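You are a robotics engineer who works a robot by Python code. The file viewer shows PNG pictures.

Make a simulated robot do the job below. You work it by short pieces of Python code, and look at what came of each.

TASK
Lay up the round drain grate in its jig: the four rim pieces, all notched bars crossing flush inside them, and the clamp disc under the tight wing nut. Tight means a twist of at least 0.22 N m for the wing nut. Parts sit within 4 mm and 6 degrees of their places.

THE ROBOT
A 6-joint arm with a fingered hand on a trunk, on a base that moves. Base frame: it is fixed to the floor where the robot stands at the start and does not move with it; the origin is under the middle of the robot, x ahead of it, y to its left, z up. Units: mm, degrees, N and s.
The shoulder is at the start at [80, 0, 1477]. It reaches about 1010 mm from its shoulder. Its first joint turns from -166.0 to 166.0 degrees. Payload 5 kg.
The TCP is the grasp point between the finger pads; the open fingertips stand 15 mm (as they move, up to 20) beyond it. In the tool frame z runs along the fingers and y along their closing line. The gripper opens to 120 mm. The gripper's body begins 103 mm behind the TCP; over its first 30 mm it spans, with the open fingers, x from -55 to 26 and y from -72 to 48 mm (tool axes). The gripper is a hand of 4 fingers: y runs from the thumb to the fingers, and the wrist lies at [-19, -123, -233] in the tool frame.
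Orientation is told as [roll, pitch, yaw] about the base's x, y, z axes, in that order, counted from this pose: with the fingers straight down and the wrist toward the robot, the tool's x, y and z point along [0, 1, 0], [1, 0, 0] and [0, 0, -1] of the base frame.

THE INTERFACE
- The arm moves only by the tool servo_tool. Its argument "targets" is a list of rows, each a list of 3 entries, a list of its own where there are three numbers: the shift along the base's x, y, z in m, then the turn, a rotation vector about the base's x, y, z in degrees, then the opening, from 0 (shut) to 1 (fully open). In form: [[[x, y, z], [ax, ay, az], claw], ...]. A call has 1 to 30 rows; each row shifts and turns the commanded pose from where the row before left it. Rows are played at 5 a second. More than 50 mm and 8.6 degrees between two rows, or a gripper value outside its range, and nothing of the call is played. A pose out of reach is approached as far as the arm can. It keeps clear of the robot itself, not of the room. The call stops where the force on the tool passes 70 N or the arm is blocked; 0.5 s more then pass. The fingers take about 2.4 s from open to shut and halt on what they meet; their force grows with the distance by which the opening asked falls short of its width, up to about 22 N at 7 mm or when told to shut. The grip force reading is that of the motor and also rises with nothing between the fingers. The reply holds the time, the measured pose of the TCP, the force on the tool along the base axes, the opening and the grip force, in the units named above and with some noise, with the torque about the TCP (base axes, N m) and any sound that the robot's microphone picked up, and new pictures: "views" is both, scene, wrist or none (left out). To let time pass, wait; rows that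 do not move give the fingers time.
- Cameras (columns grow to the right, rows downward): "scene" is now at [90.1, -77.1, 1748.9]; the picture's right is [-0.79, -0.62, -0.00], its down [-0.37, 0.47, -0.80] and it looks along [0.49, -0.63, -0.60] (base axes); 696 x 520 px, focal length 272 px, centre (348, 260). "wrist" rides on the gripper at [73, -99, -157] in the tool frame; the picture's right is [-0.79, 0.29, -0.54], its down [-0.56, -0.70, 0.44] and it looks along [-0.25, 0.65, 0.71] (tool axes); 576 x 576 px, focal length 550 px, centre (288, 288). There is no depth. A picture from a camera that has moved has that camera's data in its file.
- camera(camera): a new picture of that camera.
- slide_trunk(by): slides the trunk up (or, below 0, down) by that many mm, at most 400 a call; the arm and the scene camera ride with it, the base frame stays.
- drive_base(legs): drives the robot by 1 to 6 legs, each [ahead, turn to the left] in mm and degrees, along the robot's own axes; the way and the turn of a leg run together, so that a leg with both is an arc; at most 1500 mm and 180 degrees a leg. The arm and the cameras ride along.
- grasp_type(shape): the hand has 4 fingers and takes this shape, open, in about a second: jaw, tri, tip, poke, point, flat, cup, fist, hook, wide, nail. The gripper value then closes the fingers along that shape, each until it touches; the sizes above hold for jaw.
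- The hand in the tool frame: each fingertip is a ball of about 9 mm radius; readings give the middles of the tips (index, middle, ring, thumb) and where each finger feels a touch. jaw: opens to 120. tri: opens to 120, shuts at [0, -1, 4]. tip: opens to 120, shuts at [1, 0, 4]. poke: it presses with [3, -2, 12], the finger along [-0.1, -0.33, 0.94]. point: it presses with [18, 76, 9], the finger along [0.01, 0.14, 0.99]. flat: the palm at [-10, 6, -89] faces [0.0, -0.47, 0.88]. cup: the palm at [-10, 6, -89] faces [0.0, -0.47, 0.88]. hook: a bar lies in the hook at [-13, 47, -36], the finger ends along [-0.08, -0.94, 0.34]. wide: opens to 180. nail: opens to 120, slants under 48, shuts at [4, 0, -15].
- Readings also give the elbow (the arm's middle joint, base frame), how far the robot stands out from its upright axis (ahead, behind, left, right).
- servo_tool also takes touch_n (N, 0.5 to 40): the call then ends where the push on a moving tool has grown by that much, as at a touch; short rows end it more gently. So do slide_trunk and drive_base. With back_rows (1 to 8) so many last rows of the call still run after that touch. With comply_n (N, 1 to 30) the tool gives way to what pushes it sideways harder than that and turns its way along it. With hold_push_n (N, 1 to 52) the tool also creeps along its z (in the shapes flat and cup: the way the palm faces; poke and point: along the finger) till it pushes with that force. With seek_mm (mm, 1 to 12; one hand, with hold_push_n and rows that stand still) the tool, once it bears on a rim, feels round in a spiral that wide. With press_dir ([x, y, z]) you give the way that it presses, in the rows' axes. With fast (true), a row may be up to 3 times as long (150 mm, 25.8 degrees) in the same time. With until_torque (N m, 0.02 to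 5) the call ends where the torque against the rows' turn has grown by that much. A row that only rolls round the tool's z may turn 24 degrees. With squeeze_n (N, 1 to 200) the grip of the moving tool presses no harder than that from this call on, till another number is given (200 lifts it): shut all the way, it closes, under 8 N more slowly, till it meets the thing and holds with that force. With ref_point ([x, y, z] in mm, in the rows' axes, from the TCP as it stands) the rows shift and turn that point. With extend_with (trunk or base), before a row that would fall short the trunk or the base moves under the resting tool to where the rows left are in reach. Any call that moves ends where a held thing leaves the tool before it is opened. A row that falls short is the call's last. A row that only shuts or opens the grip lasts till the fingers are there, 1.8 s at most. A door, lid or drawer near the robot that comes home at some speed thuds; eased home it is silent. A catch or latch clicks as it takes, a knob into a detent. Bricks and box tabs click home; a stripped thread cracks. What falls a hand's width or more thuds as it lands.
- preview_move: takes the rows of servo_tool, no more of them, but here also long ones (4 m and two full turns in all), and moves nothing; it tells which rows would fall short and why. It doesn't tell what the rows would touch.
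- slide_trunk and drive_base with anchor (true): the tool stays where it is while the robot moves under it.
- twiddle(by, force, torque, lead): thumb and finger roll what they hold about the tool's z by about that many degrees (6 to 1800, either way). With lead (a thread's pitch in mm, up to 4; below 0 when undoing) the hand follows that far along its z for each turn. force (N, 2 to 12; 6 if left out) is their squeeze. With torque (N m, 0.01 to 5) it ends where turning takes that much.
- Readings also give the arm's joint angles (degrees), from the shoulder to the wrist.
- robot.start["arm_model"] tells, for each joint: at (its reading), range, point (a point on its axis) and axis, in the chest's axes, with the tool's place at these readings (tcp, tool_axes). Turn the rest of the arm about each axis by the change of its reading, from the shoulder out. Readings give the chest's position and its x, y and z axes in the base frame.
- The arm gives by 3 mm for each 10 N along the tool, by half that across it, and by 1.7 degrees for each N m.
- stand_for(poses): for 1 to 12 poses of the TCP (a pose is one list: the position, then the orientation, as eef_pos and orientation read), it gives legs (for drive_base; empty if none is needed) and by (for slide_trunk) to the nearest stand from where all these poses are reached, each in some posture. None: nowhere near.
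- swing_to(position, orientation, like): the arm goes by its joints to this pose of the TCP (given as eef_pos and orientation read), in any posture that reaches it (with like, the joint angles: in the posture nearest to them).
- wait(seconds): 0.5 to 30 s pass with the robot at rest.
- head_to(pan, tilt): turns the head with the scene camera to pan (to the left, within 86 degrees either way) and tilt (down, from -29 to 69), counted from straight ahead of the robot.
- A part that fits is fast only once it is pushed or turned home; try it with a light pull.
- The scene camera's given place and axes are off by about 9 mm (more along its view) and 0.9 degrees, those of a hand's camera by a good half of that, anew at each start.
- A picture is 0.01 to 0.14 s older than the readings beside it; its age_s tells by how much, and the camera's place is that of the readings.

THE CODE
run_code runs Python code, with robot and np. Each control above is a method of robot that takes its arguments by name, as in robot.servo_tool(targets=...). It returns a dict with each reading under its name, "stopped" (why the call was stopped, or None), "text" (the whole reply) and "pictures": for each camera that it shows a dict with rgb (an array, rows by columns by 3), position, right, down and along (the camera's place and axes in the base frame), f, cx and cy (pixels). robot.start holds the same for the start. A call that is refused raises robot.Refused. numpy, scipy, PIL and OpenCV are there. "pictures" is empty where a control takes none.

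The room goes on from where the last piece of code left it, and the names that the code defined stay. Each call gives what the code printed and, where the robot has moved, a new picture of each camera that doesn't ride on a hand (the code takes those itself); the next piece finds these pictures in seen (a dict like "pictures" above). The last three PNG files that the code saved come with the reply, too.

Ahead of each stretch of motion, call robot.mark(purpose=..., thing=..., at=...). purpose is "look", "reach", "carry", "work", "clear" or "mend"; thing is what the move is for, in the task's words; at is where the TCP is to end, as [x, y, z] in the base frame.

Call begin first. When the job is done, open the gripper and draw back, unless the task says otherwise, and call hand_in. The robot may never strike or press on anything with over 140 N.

Request:
begin()

```text
The code runs in /workdir/runs/start0.
clock: 0.0
eef_pos: [87.5, -589.5, 1056.8]
orientation: [0.0, 0.0, 0.1]
contact_force: [1.1, -0.1, -0.3]
moment: [-0.03, 0.01, -0.01]
finger_gap: 119.9
finger_force: 0.1
shape: jaw
fingertips: [[7.6, 67.6, 4.1], [-13.6, 68.1, 4.4], [-36.0, 69.0, -0.3], [0.7, -68.6, 2.2]]
joint angles: [100.8, 40.2, 0.0, 73.1, 40.6, -114.7, -83.6]
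elbow: [23.0, -288.3, 1193.5]
trunk travel left (down, up): [-756.0, 84.0]
robot x, y, heading: [-1.6, -5.0, 0.2]
stands out: [296.0, 296.0, 338.0, 655.0]
chest position: [0.3, -0.1, 1477.7]
chest axes: [[1.0, 0.0, 0.0], [0.0, 1.0, 0.0002], [0.0, -0.0002, 1.0]]
head pan, tilt: [-52.0, 36.6]
at 0 s; pictures: scene
```

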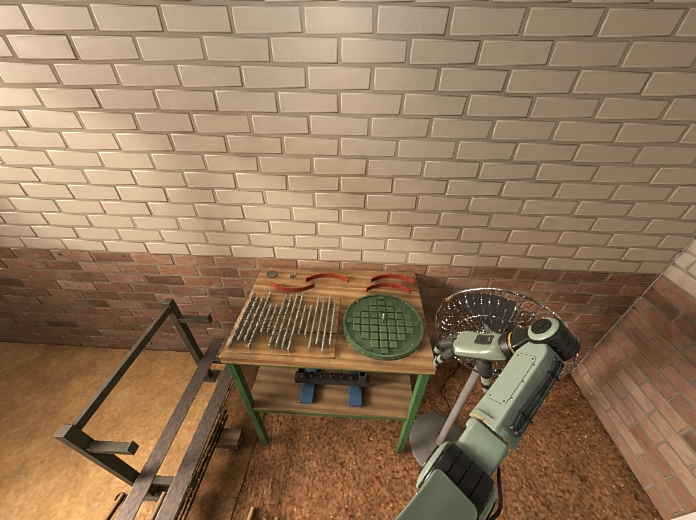

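```python
from PIL import Image
import json
s=robot.start
print({k:v for k,v in s.items() if k not in('pictures','text')})
p=s['pictures']['scene']
print({k:v for k,v in p.items() if k!='rgb'})
im=Image.fromarray(p['rgb'])
im.crop((200,250,460,390)).resize((1560,840),Image.LANCZOS).save('a.png')
w=robot.camera(camera='wrist')
print(w.keys())
pw=w['pictures']['wrist']
print({k:v for k,v in pw.items() if k!='rgb'})
Image.fromarray(pw['rgb']).save('b.png')
```

```text
{'stopped': None, 'clock': 0.0, 'eef_pos': [87.5, -589.5, 1056.8], 'orientation': [0.0, 0.0, 0.1], 'contact_force': [1.1, -0.1, -0.3], 'moment': [-0.03, 0.01, -0.01], 'finger_gap': 119.9, 'finger_force': 0.1, 'shape': 'jaw', 'fingertips': [[7.6, 67.6, 4.1], [-13.6, 68.1, 4.4], [-36.0, 69.0, -0.3], [0.7, -68.6, 2.2]], 'joint angles': [100.8, 40.2, 0.0, 73.1, 40.6, -114.7, -83.6], 'elbow': [23.0, -288.3, 1193.5], 'trunk travel left (down, up)': [-756.0, 84.0], 'robot x, y, heading': [-1.6, -5.0, 0.2], 'stands out': [296.0, 296.0, 338.0, 655.0], 'chest position': [0.3, -0.1, 1477.7], 'chest axes': [[1.0, 0.0, 0.0], [0.0, 1.0, 0.0002], [0.0, -0.0002, 1.0]], 'head pan, tilt': [-52.0, 36.6], 'arm_model': {'at': [100.76, 40.16, 0.0, 73.1, 40.62, -114.74, -83.63], 'range': [[-164.0, 164.0], [-66.0, 124.0], [0.0, 0.0], [2.0, 147.0], [-164.0, 164.0], [-115.0, 115.0], [-172.0, 172.0]], 'point': [[80.0, 0.3, 105.1], [80.0, 0.3, 0.1], [65.3, -77.1, -93.3], [25.5, -286.7, -286.0], [4.0, -399.9, -278.6], [-35.7, -608.5, -187.3], [6.5, -608.5, -243.2]], 'axis': [[0.0, -0.0002, -1.0], [-0.9824, 0.1866, -0.0001], [0.0, 0.0, 0.0], [-0.9824, 0.1866, -0.0001], [-0.1715, -0.9025, 0.3951], [-0.7937, -0.1111, -0.5981], [0.6019, -0.0002, -0.7986]], 'slides': [False, False, False, False, False, False, False], 'tcp': [87.3, -589.1, -420.3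], 'tool_axes': [[0.0, 1.0, -0.0003], [1.0, 0.0, 0.0], [0.0, -0.0003, -1.0]]}}
{'position': array([  90.1,  -77.1, 1748.9]), 'right': array([-7.878e-01, -6.160e-01, -1.000e-04]), 'down': array([-0.3675,  0.4702, -0.8024]), 'along': array([ 0.4943, -0.632 , -0.5968]), 'f': 272.1, 'cx': 348.0, 'cy': 260.0, 'age_s': 0.025}
dict_keys(['stopped', 'text', 'taken', 'pictures'])
{'position': array([ -10.4, -517.1, 1213.4]), 'right': array([ 0.2874, -0.7892,  0.5427]), 'down': array([-0.7   , -0.5598, -0.4433]), 'along': array([ 0.6536, -0.2525, -0.7134]), 'f': 550.3, 'cx': 288.0, 'cy': 288.0, 'age_s': 0.05}
at 0 s; pictures: a.png, b.png
```

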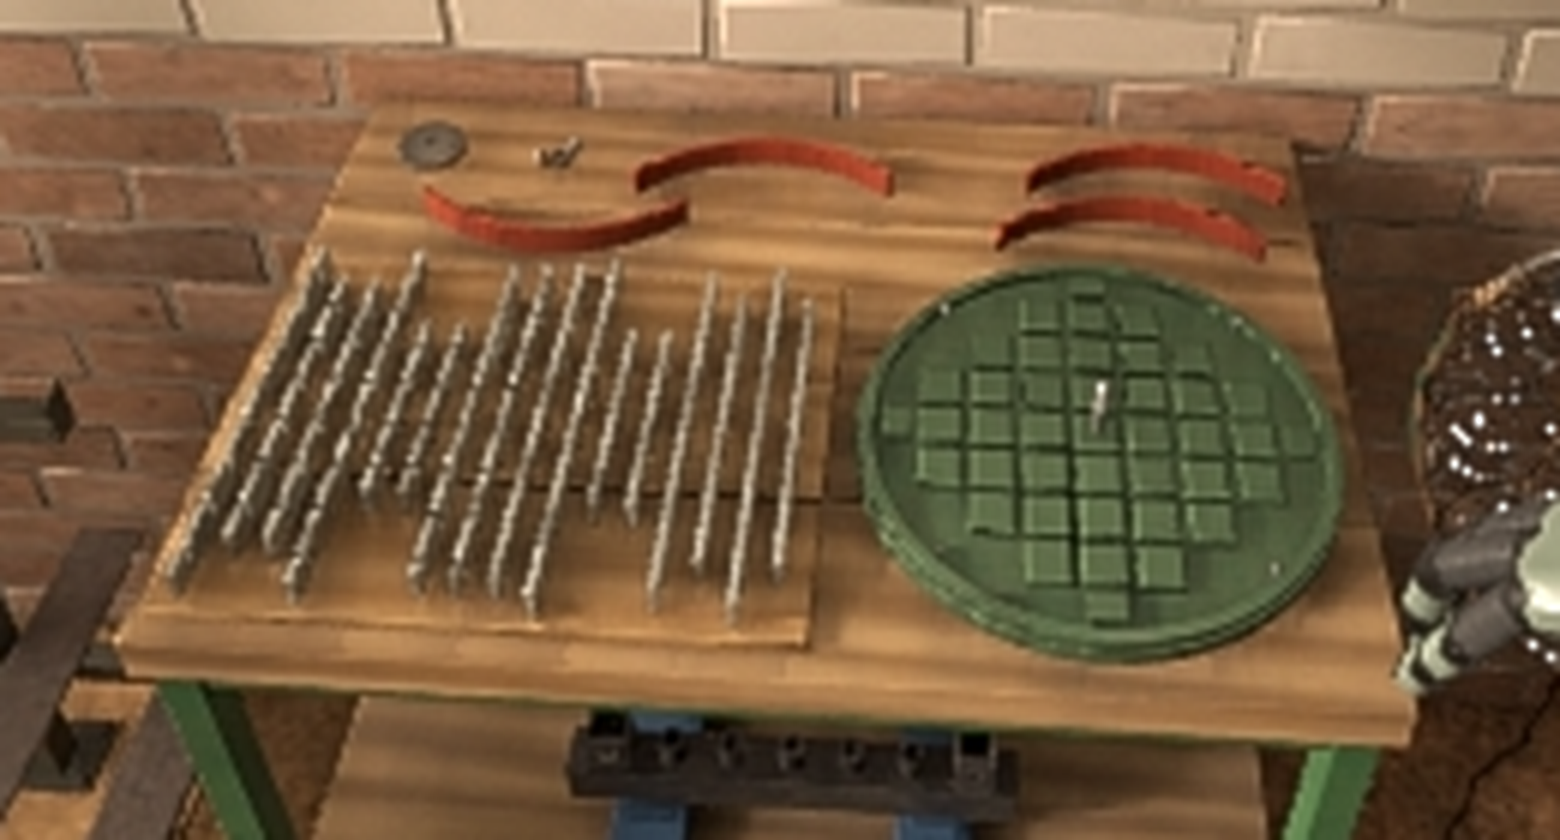

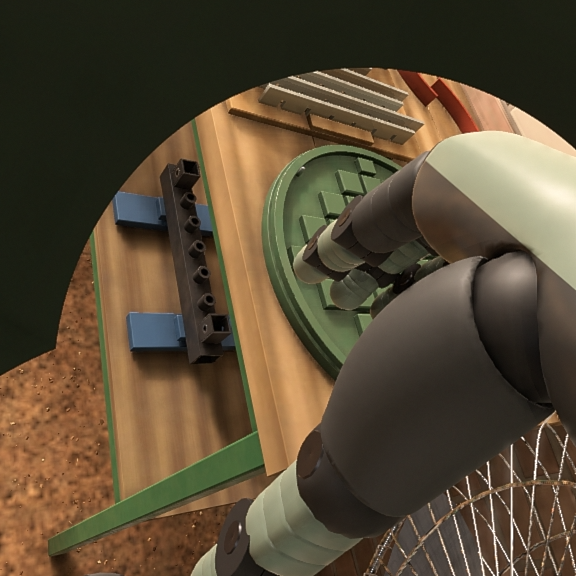

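```python
import cv2
def ray(p,u,v):
    d=np.array(p['along'])+np.array(p['right'])*(u-p['cx'])/p['f']+np.array(p['down'])*(v-p['cy'])/p['f']
    return np.array(p['position'],float),d/np.linalg.norm(d)
def onz(p,u,v,z):
    o,d=ray(p,u,v); return o+d*(z-o[2])/d[2]
def proj(p,X):
    X=np.asarray(X,float)-p['position']
    z=X@p['along']
    return np.stack([p['cx']+p['f']*(X@p['right'])/z,p['cy']+p['f']*(X@p['down'])/z],-1)
def tri(obs):
    A=np.zeros((3,3));b=np.zeros(3)
    for p,u,v in obs:
        o,d=ray(p,u,v);M=np.eye(3)-np.outer(d,d);A+=M;b+=M@o
    X=np.linalg.solve(A,b)
    return X,[np.round(proj(p,X)-[u,v],1) for p,u,v in obs]
def shot(cam,n=6):
    ps=[robot.camera(camera=cam)['pictures'][cam] for i in range(n)]
    p=dict(ps[-1]);p['rgb']=np.mean([q['rgb'].astype(float) for q in ps],0).round().astype(np.uint8)
    for k in('position','right','down','along'): p[k]=np.mean([q[k] for q in ps],0)
    return p
def crop(p,box,k,name):
    im=Image.fromarray(p['rgb']).crop(box); im=im.resize((int(im.width*k),int(im.height*k)),Image.BICUBIC); im.save(name)
S0=shot('scene');W0=shot('wrist')
print(tri([(S0,436.3,367.5),(W0,280,474)]))
print(tri([(S0,200+1275/6,250+568/6),(W0,302,171)]))
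print(tri([(S0,200+808/6,250+640/6),(W0,229,100)]))
crop(S0,(200,250,460,390),6,'a.png')
crop(W0,(200,50,500,250),5,'b.png')
```

```text
(array([ 179.72219571, -718.14931843,  826.4953018 ]), [array([-0. ,  2.9]), array([12.1, -1.8])])
(array([ 241.44524159, -578.84730842, 1043.14229674]), [array([-0.9,  7.3]), array([38.4, -3.9])])
(array([ 491.56120665, -508.87331323,  858.398879  ]), [array([-0.3,  2.1]), array([ 6.9, -0.7])])
at 0 s; pictures: a.png, b.png
```

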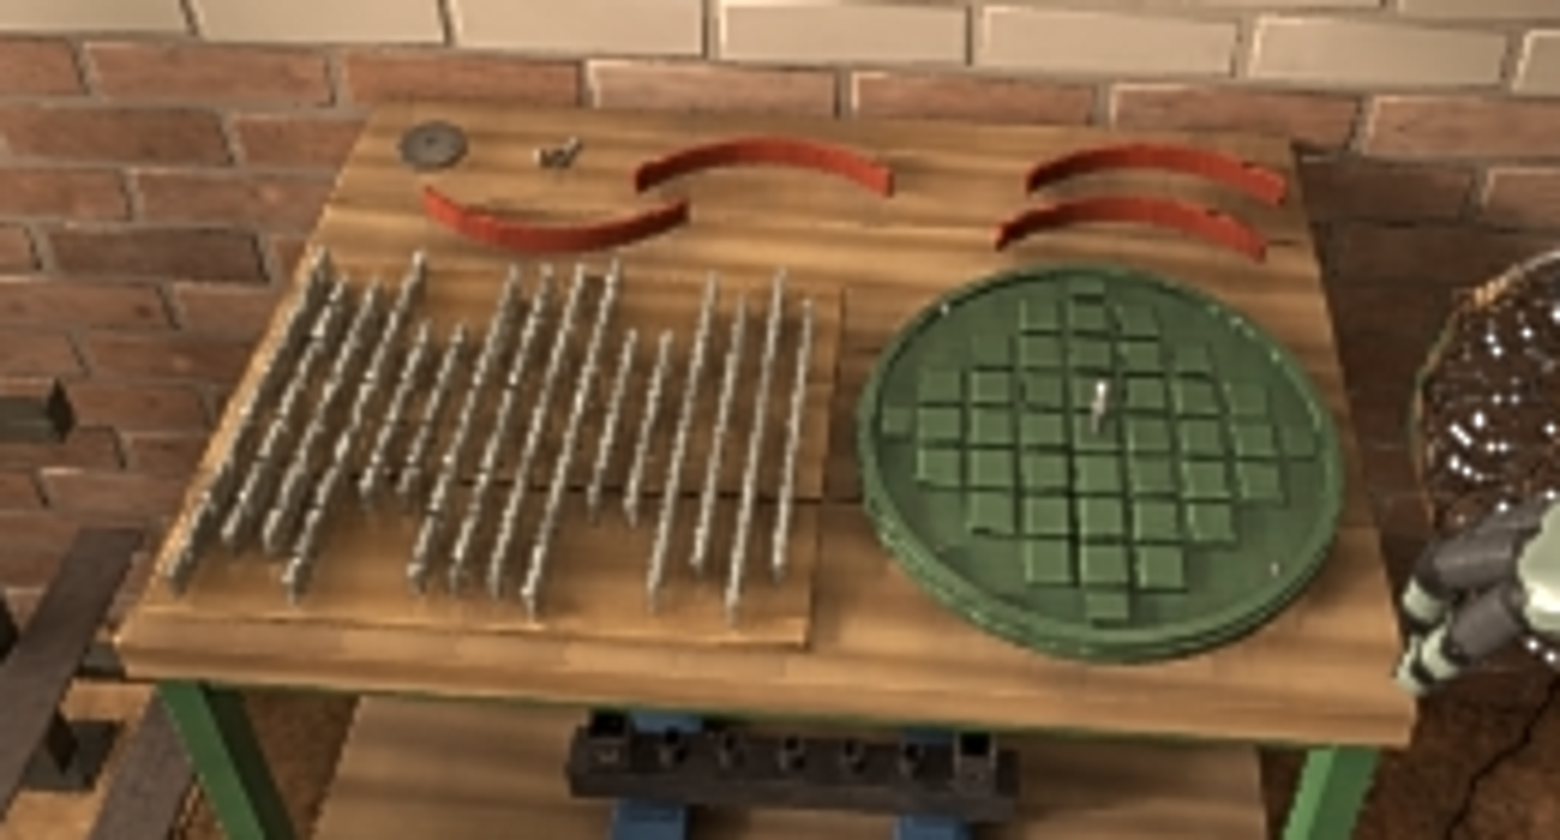

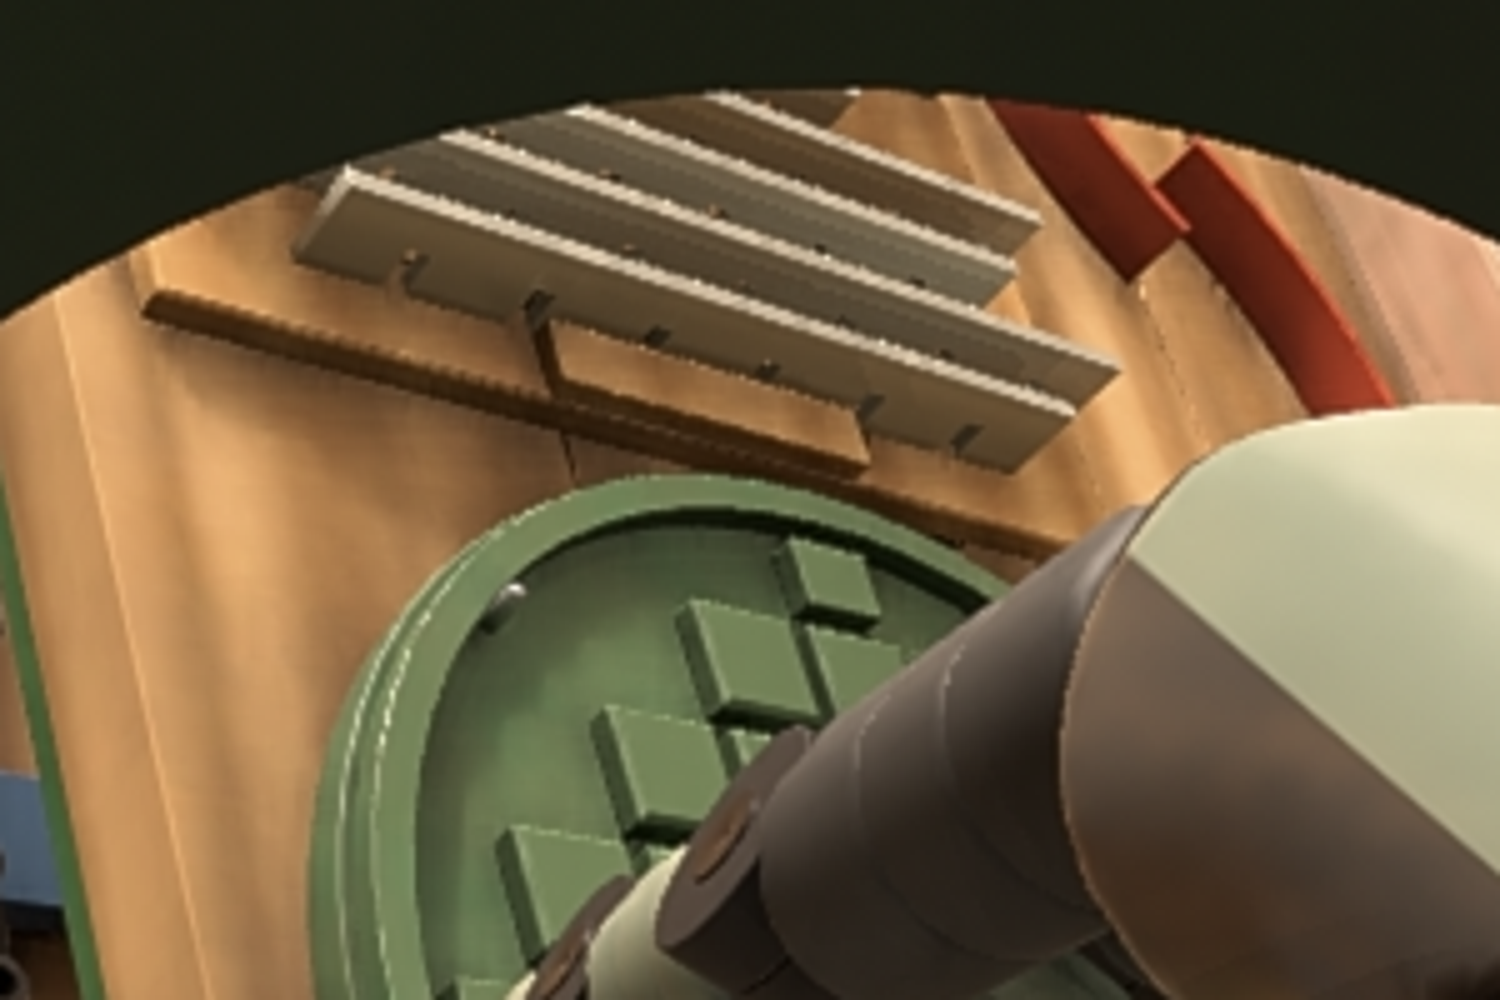

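```python
def c0(u,v,z): return np.round(onz(S0,200+u/6,250+v/6,z))
for n,(u,v) in dict(FL=(115,640),FR=(1418,705),BL=(378,103),BR=(1292,140),jig=(1098,440),disc=(433,148),nut=(558,158),r1=(560,250),r2=(765,165),r3=(1150,170),r4=(1130,222),barL=(255,440),barR=(795,450)).items(): print(n,c0(u,v,850))
for n,(u,v) in dict(legL=(266,444),legR=(401,452),fan=(437,435),frame=(240,445),frame2=(213,380)).items(): print(n,np.round(onz(S0,u,v,0)))
print(tri([(S0,200+940/6,250+545/6),(W0,302,171)]))
print(tri([(S0,200+778/6,250+562/6),(W0,200+348/5,50+170/5)]))
print(tri([(S0,200+808/6,250+302/6),(W0,200+1075/5,50+410/5)]))
crop(S0,(0,260,696,520),2.5,'a.png')
```

```text
FL [ 841. -254.  850.]
FR [ 182. -713.  850.]
BL [1153. -699.  850.]
BR [  488. -1153.   850.]
jig [ 443. -767.  850.]
disc [1065. -688.  850.]
nut [ 970. -745.  850.]
r1 [ 884. -668.  850.]
r2 [ 825. -847.  850.]
r3 [  564. -1043.   850.]
r4 [ 543. -976.  850.]
barL [ 909. -403.  850.]
barR [ 605. -630.  850.]
legL [ 832. -274.    0.]
legR [ 213. -709.    0.]
fan [  91. -912.    0.]
frame [ 943. -181.    0.]
frame2 [1420. -296.    0.]
(array([ 468.73105197, -613.07000713,  861.178416  ]), [array([-0.4,  1.9]), array([ 6.8, -0.3])])
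(array([ 536.32908455, -532.80645033,  874.90527473]), [array([-0.4,  1.7]), array([ 5.5, -0.4])])
(array([ 675.56046497, -725.85910931,  870.34683132]), [array([-0.3,  0.7]), array([2.7, 0.1])])
at 0 s; pictures: a.png
```

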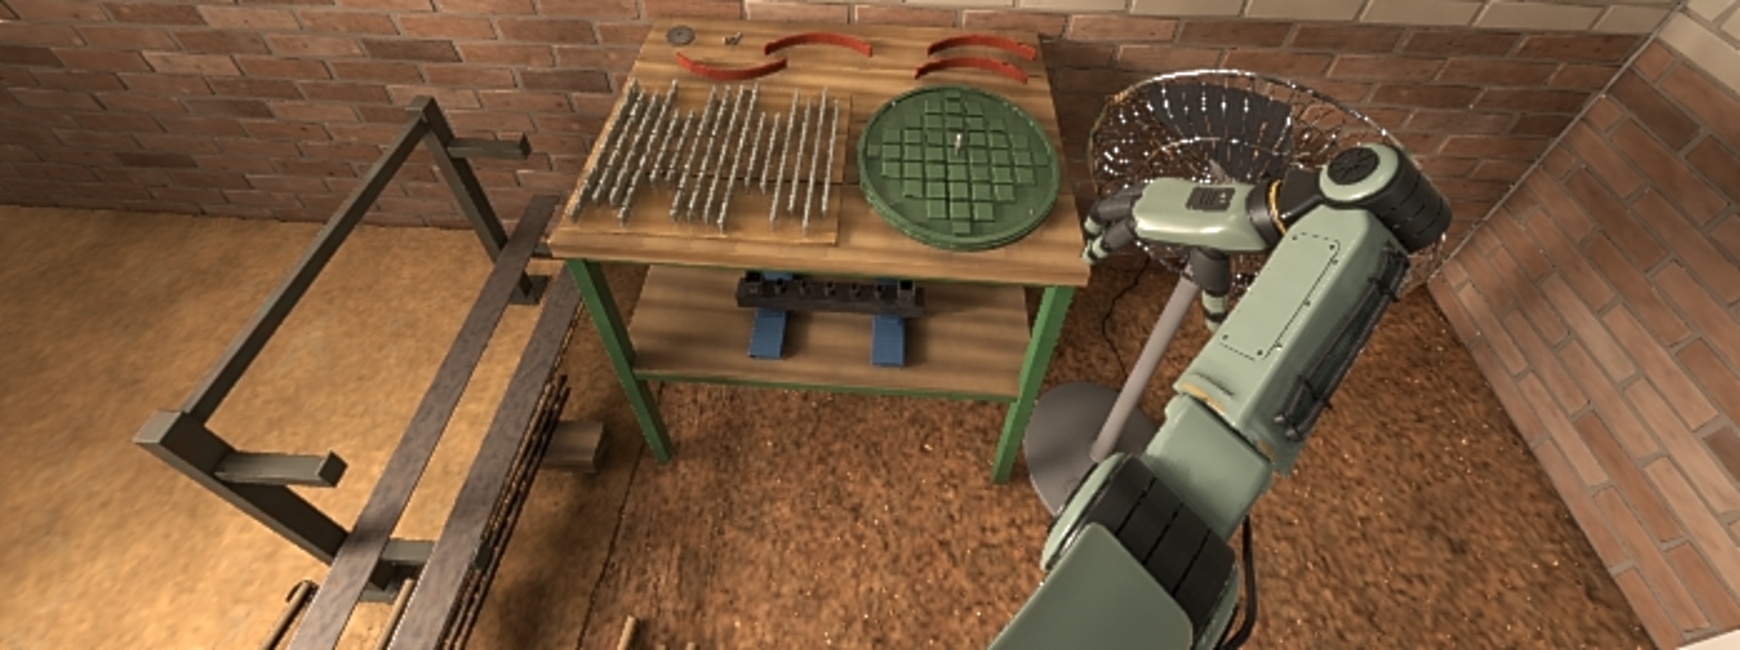

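```python
from scipy.spatial.transform import Rotation as Rot
from scipy.optimize import least_squares
AM=robot.start['arm_model']
q0=np.array(AM['at']);QR=np.array(AM['range']);JP=np.array(AM['point']);JA=np.array(AM['axis'])
Rt0=np.array(AM['tool_axes']).T;Pt0=np.array(AM['tcp'])
def rv(a,deg):
    a=np.asarray(a,float);return Rot.from_rotvec(a/np.linalg.norm(a)*np.radians(deg)).as_matrix()
def Rz(d): 
    c,s=np.cos(np.radians(d)),np.sin(np.radians(d));return np.array([[c,-s,0],[s,c,0],[0,0,1]])
def fk(q,pts=False):
    R=np.eye(3);t=np.zeros(3);P=[]
    for i in range(7):
        P.append(R@JP[i]+t)
        if i==2: continue
        r=rv(JA[i],q[i]-q0[i]); t=R@(JP[i]-r@JP[i])+t; R=R@r
    return (R@Pt0+t,R@Rt0,P) if pts else (R@Pt0+t,R@Rt0)
RB=np.array([[0,1,0],[1,0,0],[0,0,-1.]]).T
def ori2R(o): return Rot.from_euler('xyz',o,degrees=True).as_matrix()@RB
def R2ori(R): return Rot.from_matrix(R@RB.T).as_euler('xyz',degrees=True)
idx=[0,1,3,4,5,6]
def ik(p,R,qi):
    def f(x):
        q=np.zeros(7);q[idx]=x;pp,RR=fk(q)
        return np.r_[pp-p,Rot.from_matrix(RR@R.T).as_rotvec()*300]
    r=least_squares(f,np.array(qi,float)[idx],method='lm')
    q=np.zeros(7);q[idx]=r.x
    return q,np.linalg.norm(r.fun)
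for q in ([0,0,0,0,0,0,0],[0,0,0,90,0,0,0]):
    p,R,P=fk(np.array(q,float),True);print(np.round(p),np.round(R,2),np.round(P))
print(Rt0.T@(JP[5]-Pt0),Rt0.T@(JP[6]-Pt0),Rt0.T@JA[6])
```

```text
[   38.    20. -1007.] [[-0.   0.8 -0.6]
 [ 1.   0.  -0. ]
 [-0.  -0.6 -0.8]] [[  80.    0.  105.]
 [  80.    0.    0.]
 [  80.    0. -122.]
 [ 119.    0. -407.]
 [  80.    0. -516.]
 [  80.    0. -747.]
 [  80.    0. -817.]]
[ 719.   20. -488.] [[-0.   0.6  0.8]
 [ 1.   0.  -0. ]
 [-0.   0.8 -0.6]] [[  80.    0.  105.]
 [  80.    0.    0.]
 [  80.    0. -122.]
 [ 119.    0. -407.]
 [ 227.    0. -446.]
 [ 459.    0. -446.]
 [ 529.    0. -446.]]
[ -19.4699  -123.      -232.99418] [ -19.45313  -80.8     -177.09418] [3.9580000e-05 6.0190000e-01 7.9860006e-01]
at 0 s; pictures: none, as the robot has not moved
```

```python
WO=np.array([-19.47,-123.,-233.])
AX7=np.array([0,0.6019,0.7986])
def quick(p,R,sh,head=0):
    # analytic: returns q1,q2,q4,|q6|,elbow
    w=p+R@WO-sh
    r=np.hypot(w[0],w[1]);d=np.hypot(r,w[2]);L1=np.hypot(39,407);L2=np.hypot(39,340)
    if d>L1+L2-3: return None
    a=np.degrees(np.arccos((L1**2+d*d-L2**2)/(2*L1*d)));b=np.degrees(np.arccos((L2**2+d*d-L1**2)/(2*L2*d)))
    el=np.degrees(np.arctan2(w[2],r));up=el-a;fo=el+b+6.54
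    h=w[:2]/r
    f=np.r_[h*np.cos(np.radians(fo)),np.sin(np.radians(fo))]
    q6=np.degrees(np.arccos(f@(R@AX7)))
    e=sh+L1*np.r_[h*np.cos(np.radians(up)),np.sin(np.radians(up))]
    return dict(q2=up+90-5.47,q4=fo-(up-5.47),q6=q6,e=e,d=d)
print(quick(np.array([87.3,-589.1,1057]),RB,np.array([80,0,1477.7])))
poses={'r1':(1055,345,870,0),'r2':(1170,190,870,0),'r3':(1180,-133,870,0),'r4':(1112,-112,870,0),
'back':(1023,-75,885,0),'front':(743,-75,885,0),'left':(883,65,885,90),'right':(883,-215,885,-90),'rightUp':(883,-215,950,-90),'leftUp':(883,65,950,90),
'disc':(1174,481,860,20),'nut':(1166,370,865,20),
'bL+':(860,515,960,90),'bR+':(860,135,960,90),'bL-':(860,515,960,-90),'bR-':(860,135,960,-90),
'jL+':(883,45,960,90),'jR+':(883,-195,960,90),'jL-':(883,45,960,-90),'jR-':(883,-195,960,-90),'jN':(763,-75,960,0),'jF':(1003,-75,960,0)}
for xr,yr,sz in[(340,150,1477),(340,150,1400),(340,150,1340),(300,150,1400),(340,200,1400)]:
    print(xr,yr,sz)
    o=[]
    for n,(x,y,z,ph) in poses.items():
        r=quick(np.array([x,y,z]),Rz(ph)@RB,np.array([xr+80,yr,sz]))
        o.append(n+(':--' if r is None else ':%d/%d/%d'%(r['q6'],r['q4'],r['e'][2])))
    print(' '.join(o))
TH=-55.1
def toT(p): return Rz(-TH)@np.asarray(p,float)
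for n,(u,v) in dict(thing=(250,510),w1=(570,375),w2=(660,520),fr=(160,500),fr2=(215,480),fr3=(120,495)).items(): print(n,np.round(toT(onz(S0,u,v,0))))
```

```text
{'q2': np.float64(40.06267269199167), 'q4': np.float64(73.24151887133749), 'q6': np.float64(114.78303059591367), 'e': array([  25.5024407 , -286.65150962, 1191.28958108]), 'd': np.float64(647.2829558238036)}
340 150 1477
r1:58/69/1120 r2:43/39/1197 r3:-- r4:46/34/1210 back:63/73/1118 front:80/113/1068 left:110/76/1111 right:80/81/1102 rightUp:89/90/1105 leftUp:118/85/1114 disc:-- nut:-- bL+:90/88/1113 bR+:117/96/1097 bL-:121/52/1201 bR-:118/105/1083 jL+:120/85/1119 jR+:113/39/1240 jL-:110/103/1085 jR-:92/93/1103 jN:91/121/1068 jF:76/88/1113
340 150 1400
r1:71/81/1045 r2:58/57/1106 r3:-- r4:61/54/1114 back:75/84/1045 front:92/124/991 left:119/87/1039 right:91/91/1030 rightUp:99/98/1040 leftUp:126/94/1049 disc:-- nut:52/43/1142 bL+:100/96/1048 bR+:126/104/1031 bL-:132/63/1130 bR-:127/112/1016 jL+:128/93/1055 jR+:125/53/1160 jL-:120/111/1019 jR-:102/101/1038 jN:103/130/994 jF:87/95/1049
340 150 1340
r1:79/88/993 r2:68/65/1050 r3:53/27/1161 r4:70/63/1057 back:83/90/994 front:102/130/932 left:126/93/988 right:98/97/979 rightUp:106/102/994 leftUp:132/98/1004 disc:49/30/1150 nut:62/54/1079 bL+:107/100/1004 bR+:132/108/987 bL-:138/69/1084 bR-:133/117/970 jL+:134/97/1011 jR+:131/59/1112 jL-:126/115/973 jR-:109/105/993 jN:113/135/942 jF:95/100/1005
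300 150 1400
r1:67/72/1068 r2:50/39/1157 r3:-- r4:53/36/1164 back:71/75/1066 front:90/120/991 left:116/78/1058 right:89/83/1046 rightUp:97/90/1056 leftUp:123/85/1068 disc:-- nut:-- bL+:98/88/1066 bR+:123/96/1048 bL-:126/53/1159 bR-:124/105/1029 jL+:124/84/1075 jR+:117/38/1205 jL-:117/103/1033 jR-:100/93/1054 jN:101/126/998 jF:84/87/1067
340 200 1400
r1:71/85/1038 r2:58/57/1107 r3:-- r4:58/43/1143 back:74/78/1059 front:94/118/992 left:121/82/1050 right:87/85/1041 rightUp:95/92/1052 leftUp:128/89/1060 disc:41/22/1200 nut:55/48/1128 bL+:104/100/1039 bR+:129/100/1038 bL-:134/74/1100 bR-:123/114/1013 jL+:129/87/1067 jR+:118/33/1219 jL-:116/110/1019 jR-:98/96/1049 jN:104/124/1000 jF:86/90/1061
thing [422. 520.   0.]
w1 [ 1224. -1436.    -0.]
w2 [  492. -1422.     0.]
fr [434. 975.   0.]
fr2 [526. 740.   0.]
fr3 [ 441. 1186.    0.]
at 0 s; pictures: none, as the robot has not moved
```

```python
robot.mark(purpose='look',thing='floor in front of the bench',at=[87.5,-589.5,1056.8])
r=robot.head_to(pan=-40,tilt=62);print(r['text'])
S1=shot('scene',3)
crop(S1,(0,0,696,520),2,'a.png')
```

```text
clock: 1.3
eef_pos: [87.5, -589.5, 1056.8]
orientation: [0.0, 0.0, 0.1]
contact_force: [0.3, -0.7, -0.1]
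moment: [0.01, 0.0, 0.02]
finger_gap: 119.9
finger_force: 0.0
shape: jaw
fingertips: [[7.6, 67.6, 4.1], [-13.6, 68.1, 4.4], [-36.0, 69.0, -0.3], [0.7, -68.6, 2.2]]
joint angles: [100.8, 40.2, 0.0, 73.1, 40.6, -114.7, -83.6]
elbow: [23.0, -288.3, 1193.5]
trunk travel left (down, up): [-756.0, 84.0]
robot x, y, heading: [-1.6, -5.0, 0.2]
stands out: [296.0, 296.0, 338.0, 655.0]
chest position: [0.3, -0.2, 1477.7]
chest axes: [[1.0, 0.0, 0.0], [0.0, 1.0, 0.0002], [0.0, -0.0002, 1.0]]
head pan, tilt: [-40.0, 62.0]
at 1 s; pictures: scene, a.png
```

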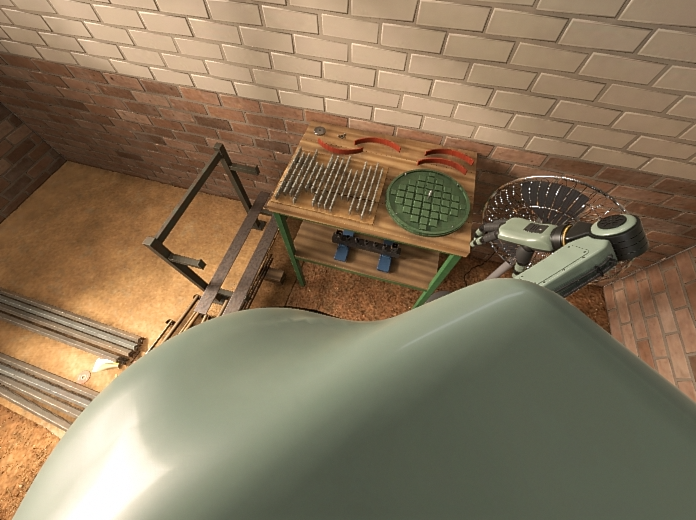

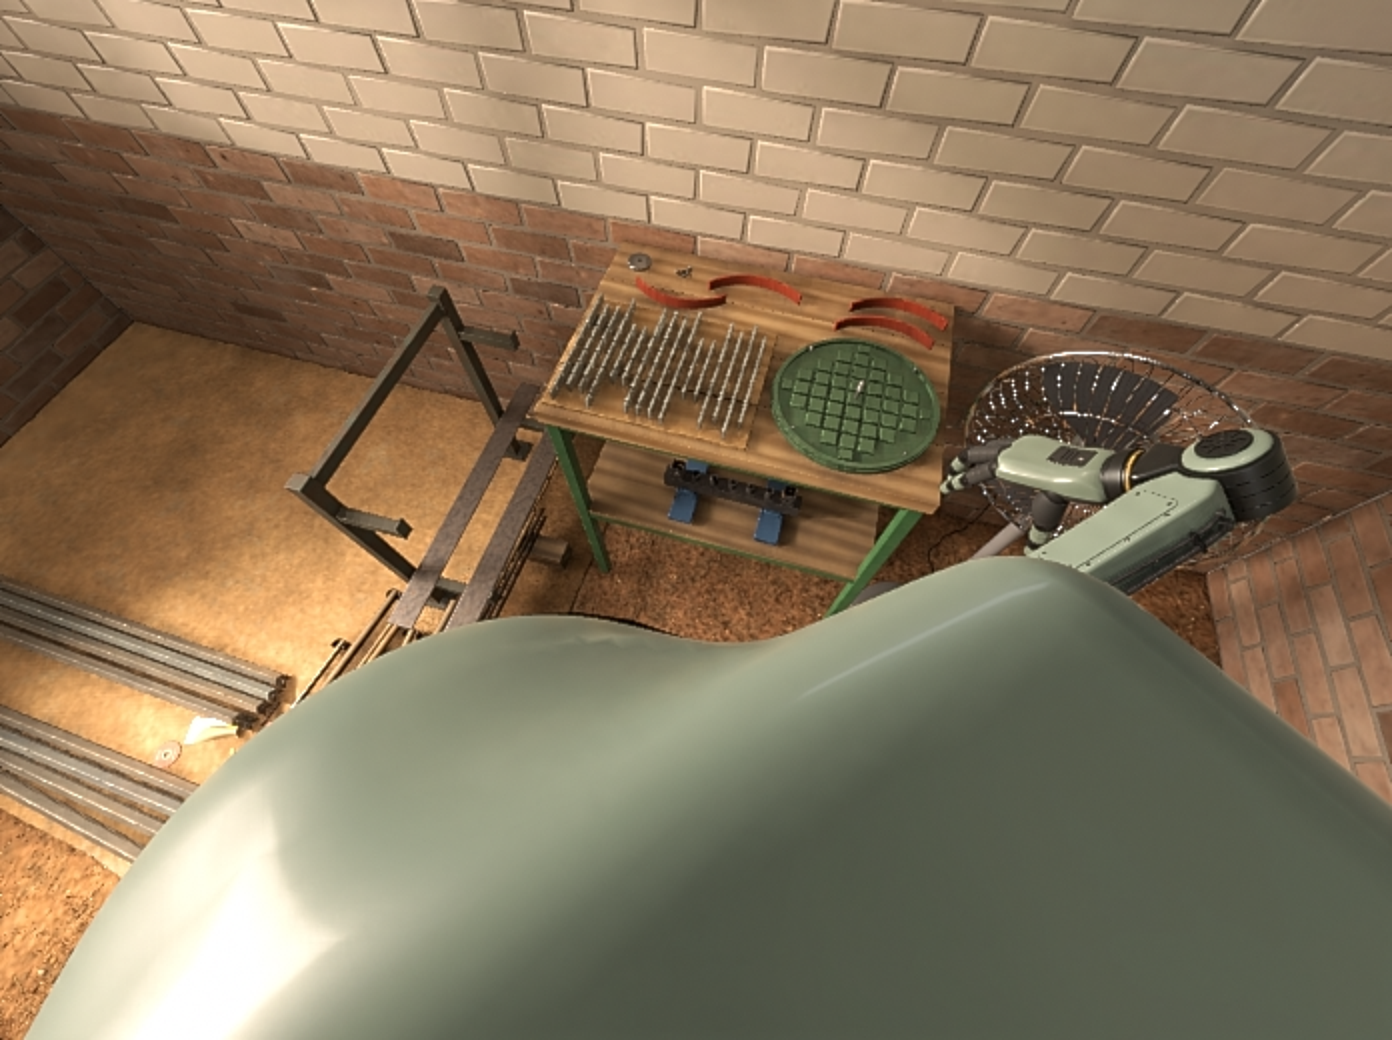

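```python
ST={'r':r,'g':1.0}
def upd(r):
    ST['r']=r;return r
def cur():
    r=ST['r'];return np.array(r['eef_pos'],float),ori2R(r['orientation'])
def brief(r):
    print('t',r['clock'],'T',np.round(toT(r['eef_pos']),1),'oriT',np.round(R2ori(Rz(-TH)@ori2R(r['orientation'])),1),'F_T',np.round(toT(r['contact_force']),1),'M',np.round(toT(r['moment']),2),'gap',r['finger_gap'],'ff',r['finger_force'],'q',r['joint angles'],'stop',r['stopped'])
def mkrows(p0,R0,p1,R1,g0,g1,step=45,astep=8,n=None):
    w=Rot.from_matrix(R1@R0.T).as_rotvec(degrees=True);d=p1-p0
    if n is None: n=max(1,int(np.ceil(max(np.linalg.norm(d)/step,np.linalg.norm(w)/astep))))
    return [[list(d/n/1000),list(w/n),float(g0+(g1-g0)*(i+1)/n)] for i in range(n)]
p,R=cur()
rows=mkrows(p,R,np.array([430,-150,1080.]),RB,1,1)
print(robot.preview_move(targets=rows)['text'])
```

```text
would fall short: row 1, 2, 3, 4, 5, 6, 7, 8, 9, 10, 11, 12, 13 (row 1: joint 5 at its end (1 is at the shoulder); short by 33.0 mm and 0.0 degrees; another posture of the arm reaches the last pose; with extend_with the robot looks for a place from which the rows are in reach)
fingertips at the last pose, as now bent (base frame): [[497.0, -142.0, 1076.0], [498.0, -164.0, 1075.0], [498.0, -186.0, 1080.0], [360.0, -150.0, 1078.0]]
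at 1 s; pictures: scene
```

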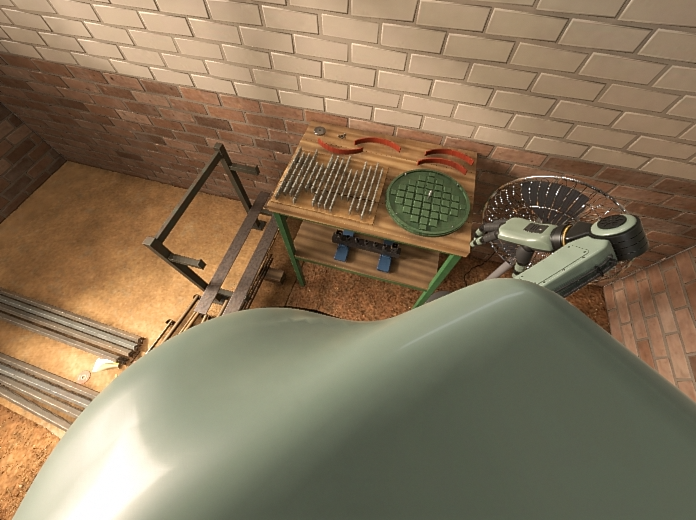

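```python
def chest():
    r=ST['r'];return np.array(r['chest position'],float),np.array(r['chest axes'],float).T
def fkw(q):
    c,A=chest();p,R=fk(q);return c+A@p,A@R
def ikw(p,R,qi=None):
    c,A=chest()
    if qi is None: qi=ST['r']['joint angles']
    return ik(A.T@(p-c),A.T@R,qi)
def poses2rows(P,gs):
    rows=[]
    for (p0,R0),(p1,R1),g in zip(P[:-1],P[1:],gs):
        rows.append([[float(x) for x in (p1-p0)/1000],[float(x) for x in Rot.from_matrix(R1@R0.T).as_rotvec(degrees=True)],float(g)])
    return rows
qa=np.array(ST['r']['joint angles'])
qb,e=ikw(np.array([430,-150,1070.]),RB,[40,10,0,130,10,-95,-20]);print(np.round(qb),e)
n=17
P=[fkw(qa+(qb-qa)*i/n) for i in range(n+1)]
print(np.round([p for p,R in P]))
rows=poses2rows(P,[1]*n)
print(max(np.linalg.norm(x[0]) for x in rows),max(np.linalg.norm(x[1]) for x in rows))
print(robot.preview_move(targets=rows)['text'])
```

```text
[  37.   -1.    0.  140.   22. -107.  -24.] 3.471738538988568e-13
[[  87. -590. 1058.]
 [ 124. -579. 1052.]
 [ 160. -566. 1047.]
 [ 195. -549. 1043.]
 [ 228. -530. 1039.]
 [ 259. -509. 1037.]
 [ 288. -486. 1035.]
 [ 315. -460. 1034.]
 [ 339. -433. 1034.]
 [ 360. -404. 1034.]
 [ 379. -374. 1036.]
 [ 395. -342. 1038.]
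 [ 408. -311. 1041.]
 [ 418. -278. 1045.]
 [ 425. -246. 1050.]
 [ 430. -213. 1056.]
 [ 431. -181. 1062.]
 [ 430. -150. 1070.]]
0.0391384002809351 1.2372214055055912
every row is in reach
fingertips at the last pose, as now bent (base frame): [[498.0, -142.0, 1065.0], [499.0, -164.0, 1064.0], [499.0, -186.0, 1069.0], [361.0, -150.0, 1067.0]]
at 1 s; pictures: scene
```

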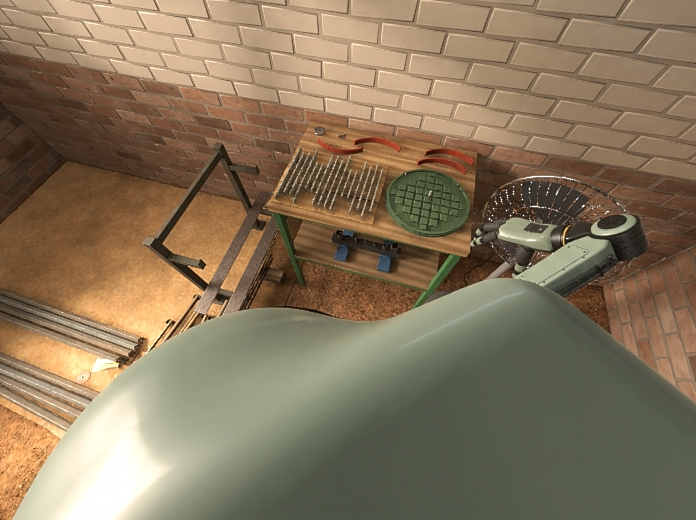

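```python
def toB(p): return Rz(TH)@np.asarray(p,float)
robot.mark(purpose='reach',thing='the bench with the jig and rim pieces',at=list(toB([760,-90,1070])))
r=upd(robot.servo_tool(targets=rows));brief(r)
W1=shot('wrist',3);S2=shot('scene',3)
r=upd(robot.drive_base(legs=[[0,-35],[338,-20]]));print(r['text'])
r=upd(robot.head_to(pan=0,tilt=55));brief(r)
S3=shot('scene');W2=shot('wrist')
crop(S3,(0,0,696,520),2,'a.png');crop(W2,(0,0,576,576),2,'b.png');crop(W1,(0,0,576,576),2,'c.png')
```

```text
t 5.2 T [ 366.5  267.5 1068.3] oriT [-0.4  0.2 55. ] F_T [-0.3 -0.5 -0.3] M [-0.01 -0.03  0.01] gap 119.5 ff 0.1 q [36.2, -1.0, 0.0, 140.5, 21.4, -107.0, -23.9] stop None
clock: 13.5
eef_pos: [346.7, -594.2, 1068.8]
orientation: [0.1, -0.1, -50.0]
contact_force: [0.4, -0.8, -0.3]
moment: [0.02, 0.0, 0.0]
finger_gap: 119.5
finger_force: 0.1
shape: jaw
fingertips: [[7.6, 67.6, 4.1], [-13.6, 68.1, 4.4], [-36.0, 69.0, -0.3], [0.0, -69.7, 2.2]]
joint angles: [36.7, -1.0, 0.0, 140.4, 22.1, -106.9, -23.9]
elbow: [236.2, -262.1, 1068.4]
trunk travel left (down, up): [-756.0, 84.0]
robot x, y, heading: [181.3, -172.5, -50.0]
stands out: [521.0, 296.0, 338.0, 338.0]
chest position: [184.7, -169.7, 1477.1]
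chest axes: [[0.6424, -0.7664, 0.0], [0.7664, 0.6424, 0.0], [0.0, 0.0, 1.0]]
head pan, tilt: [-40.0, 62.0]
stops so far: 1
stopped in leg 2: the robot was blocked (the scanner: something stands in the base's way); the commanded pose is now the measured one
t 15.0 T [ 685.8  -55.7 1068.8] oriT [ 0.1 -0.1  5.1] F_T [-0.4 -0.2  0. ] M [0. 0. 0.] gap 119.5 ff 0.0 q [36.7, -1.0, 0.0, 140.4, 22.1, -106.9, -23.9] stop None
at 15 s; pictures: scene, a.png, b.png, c.png
```

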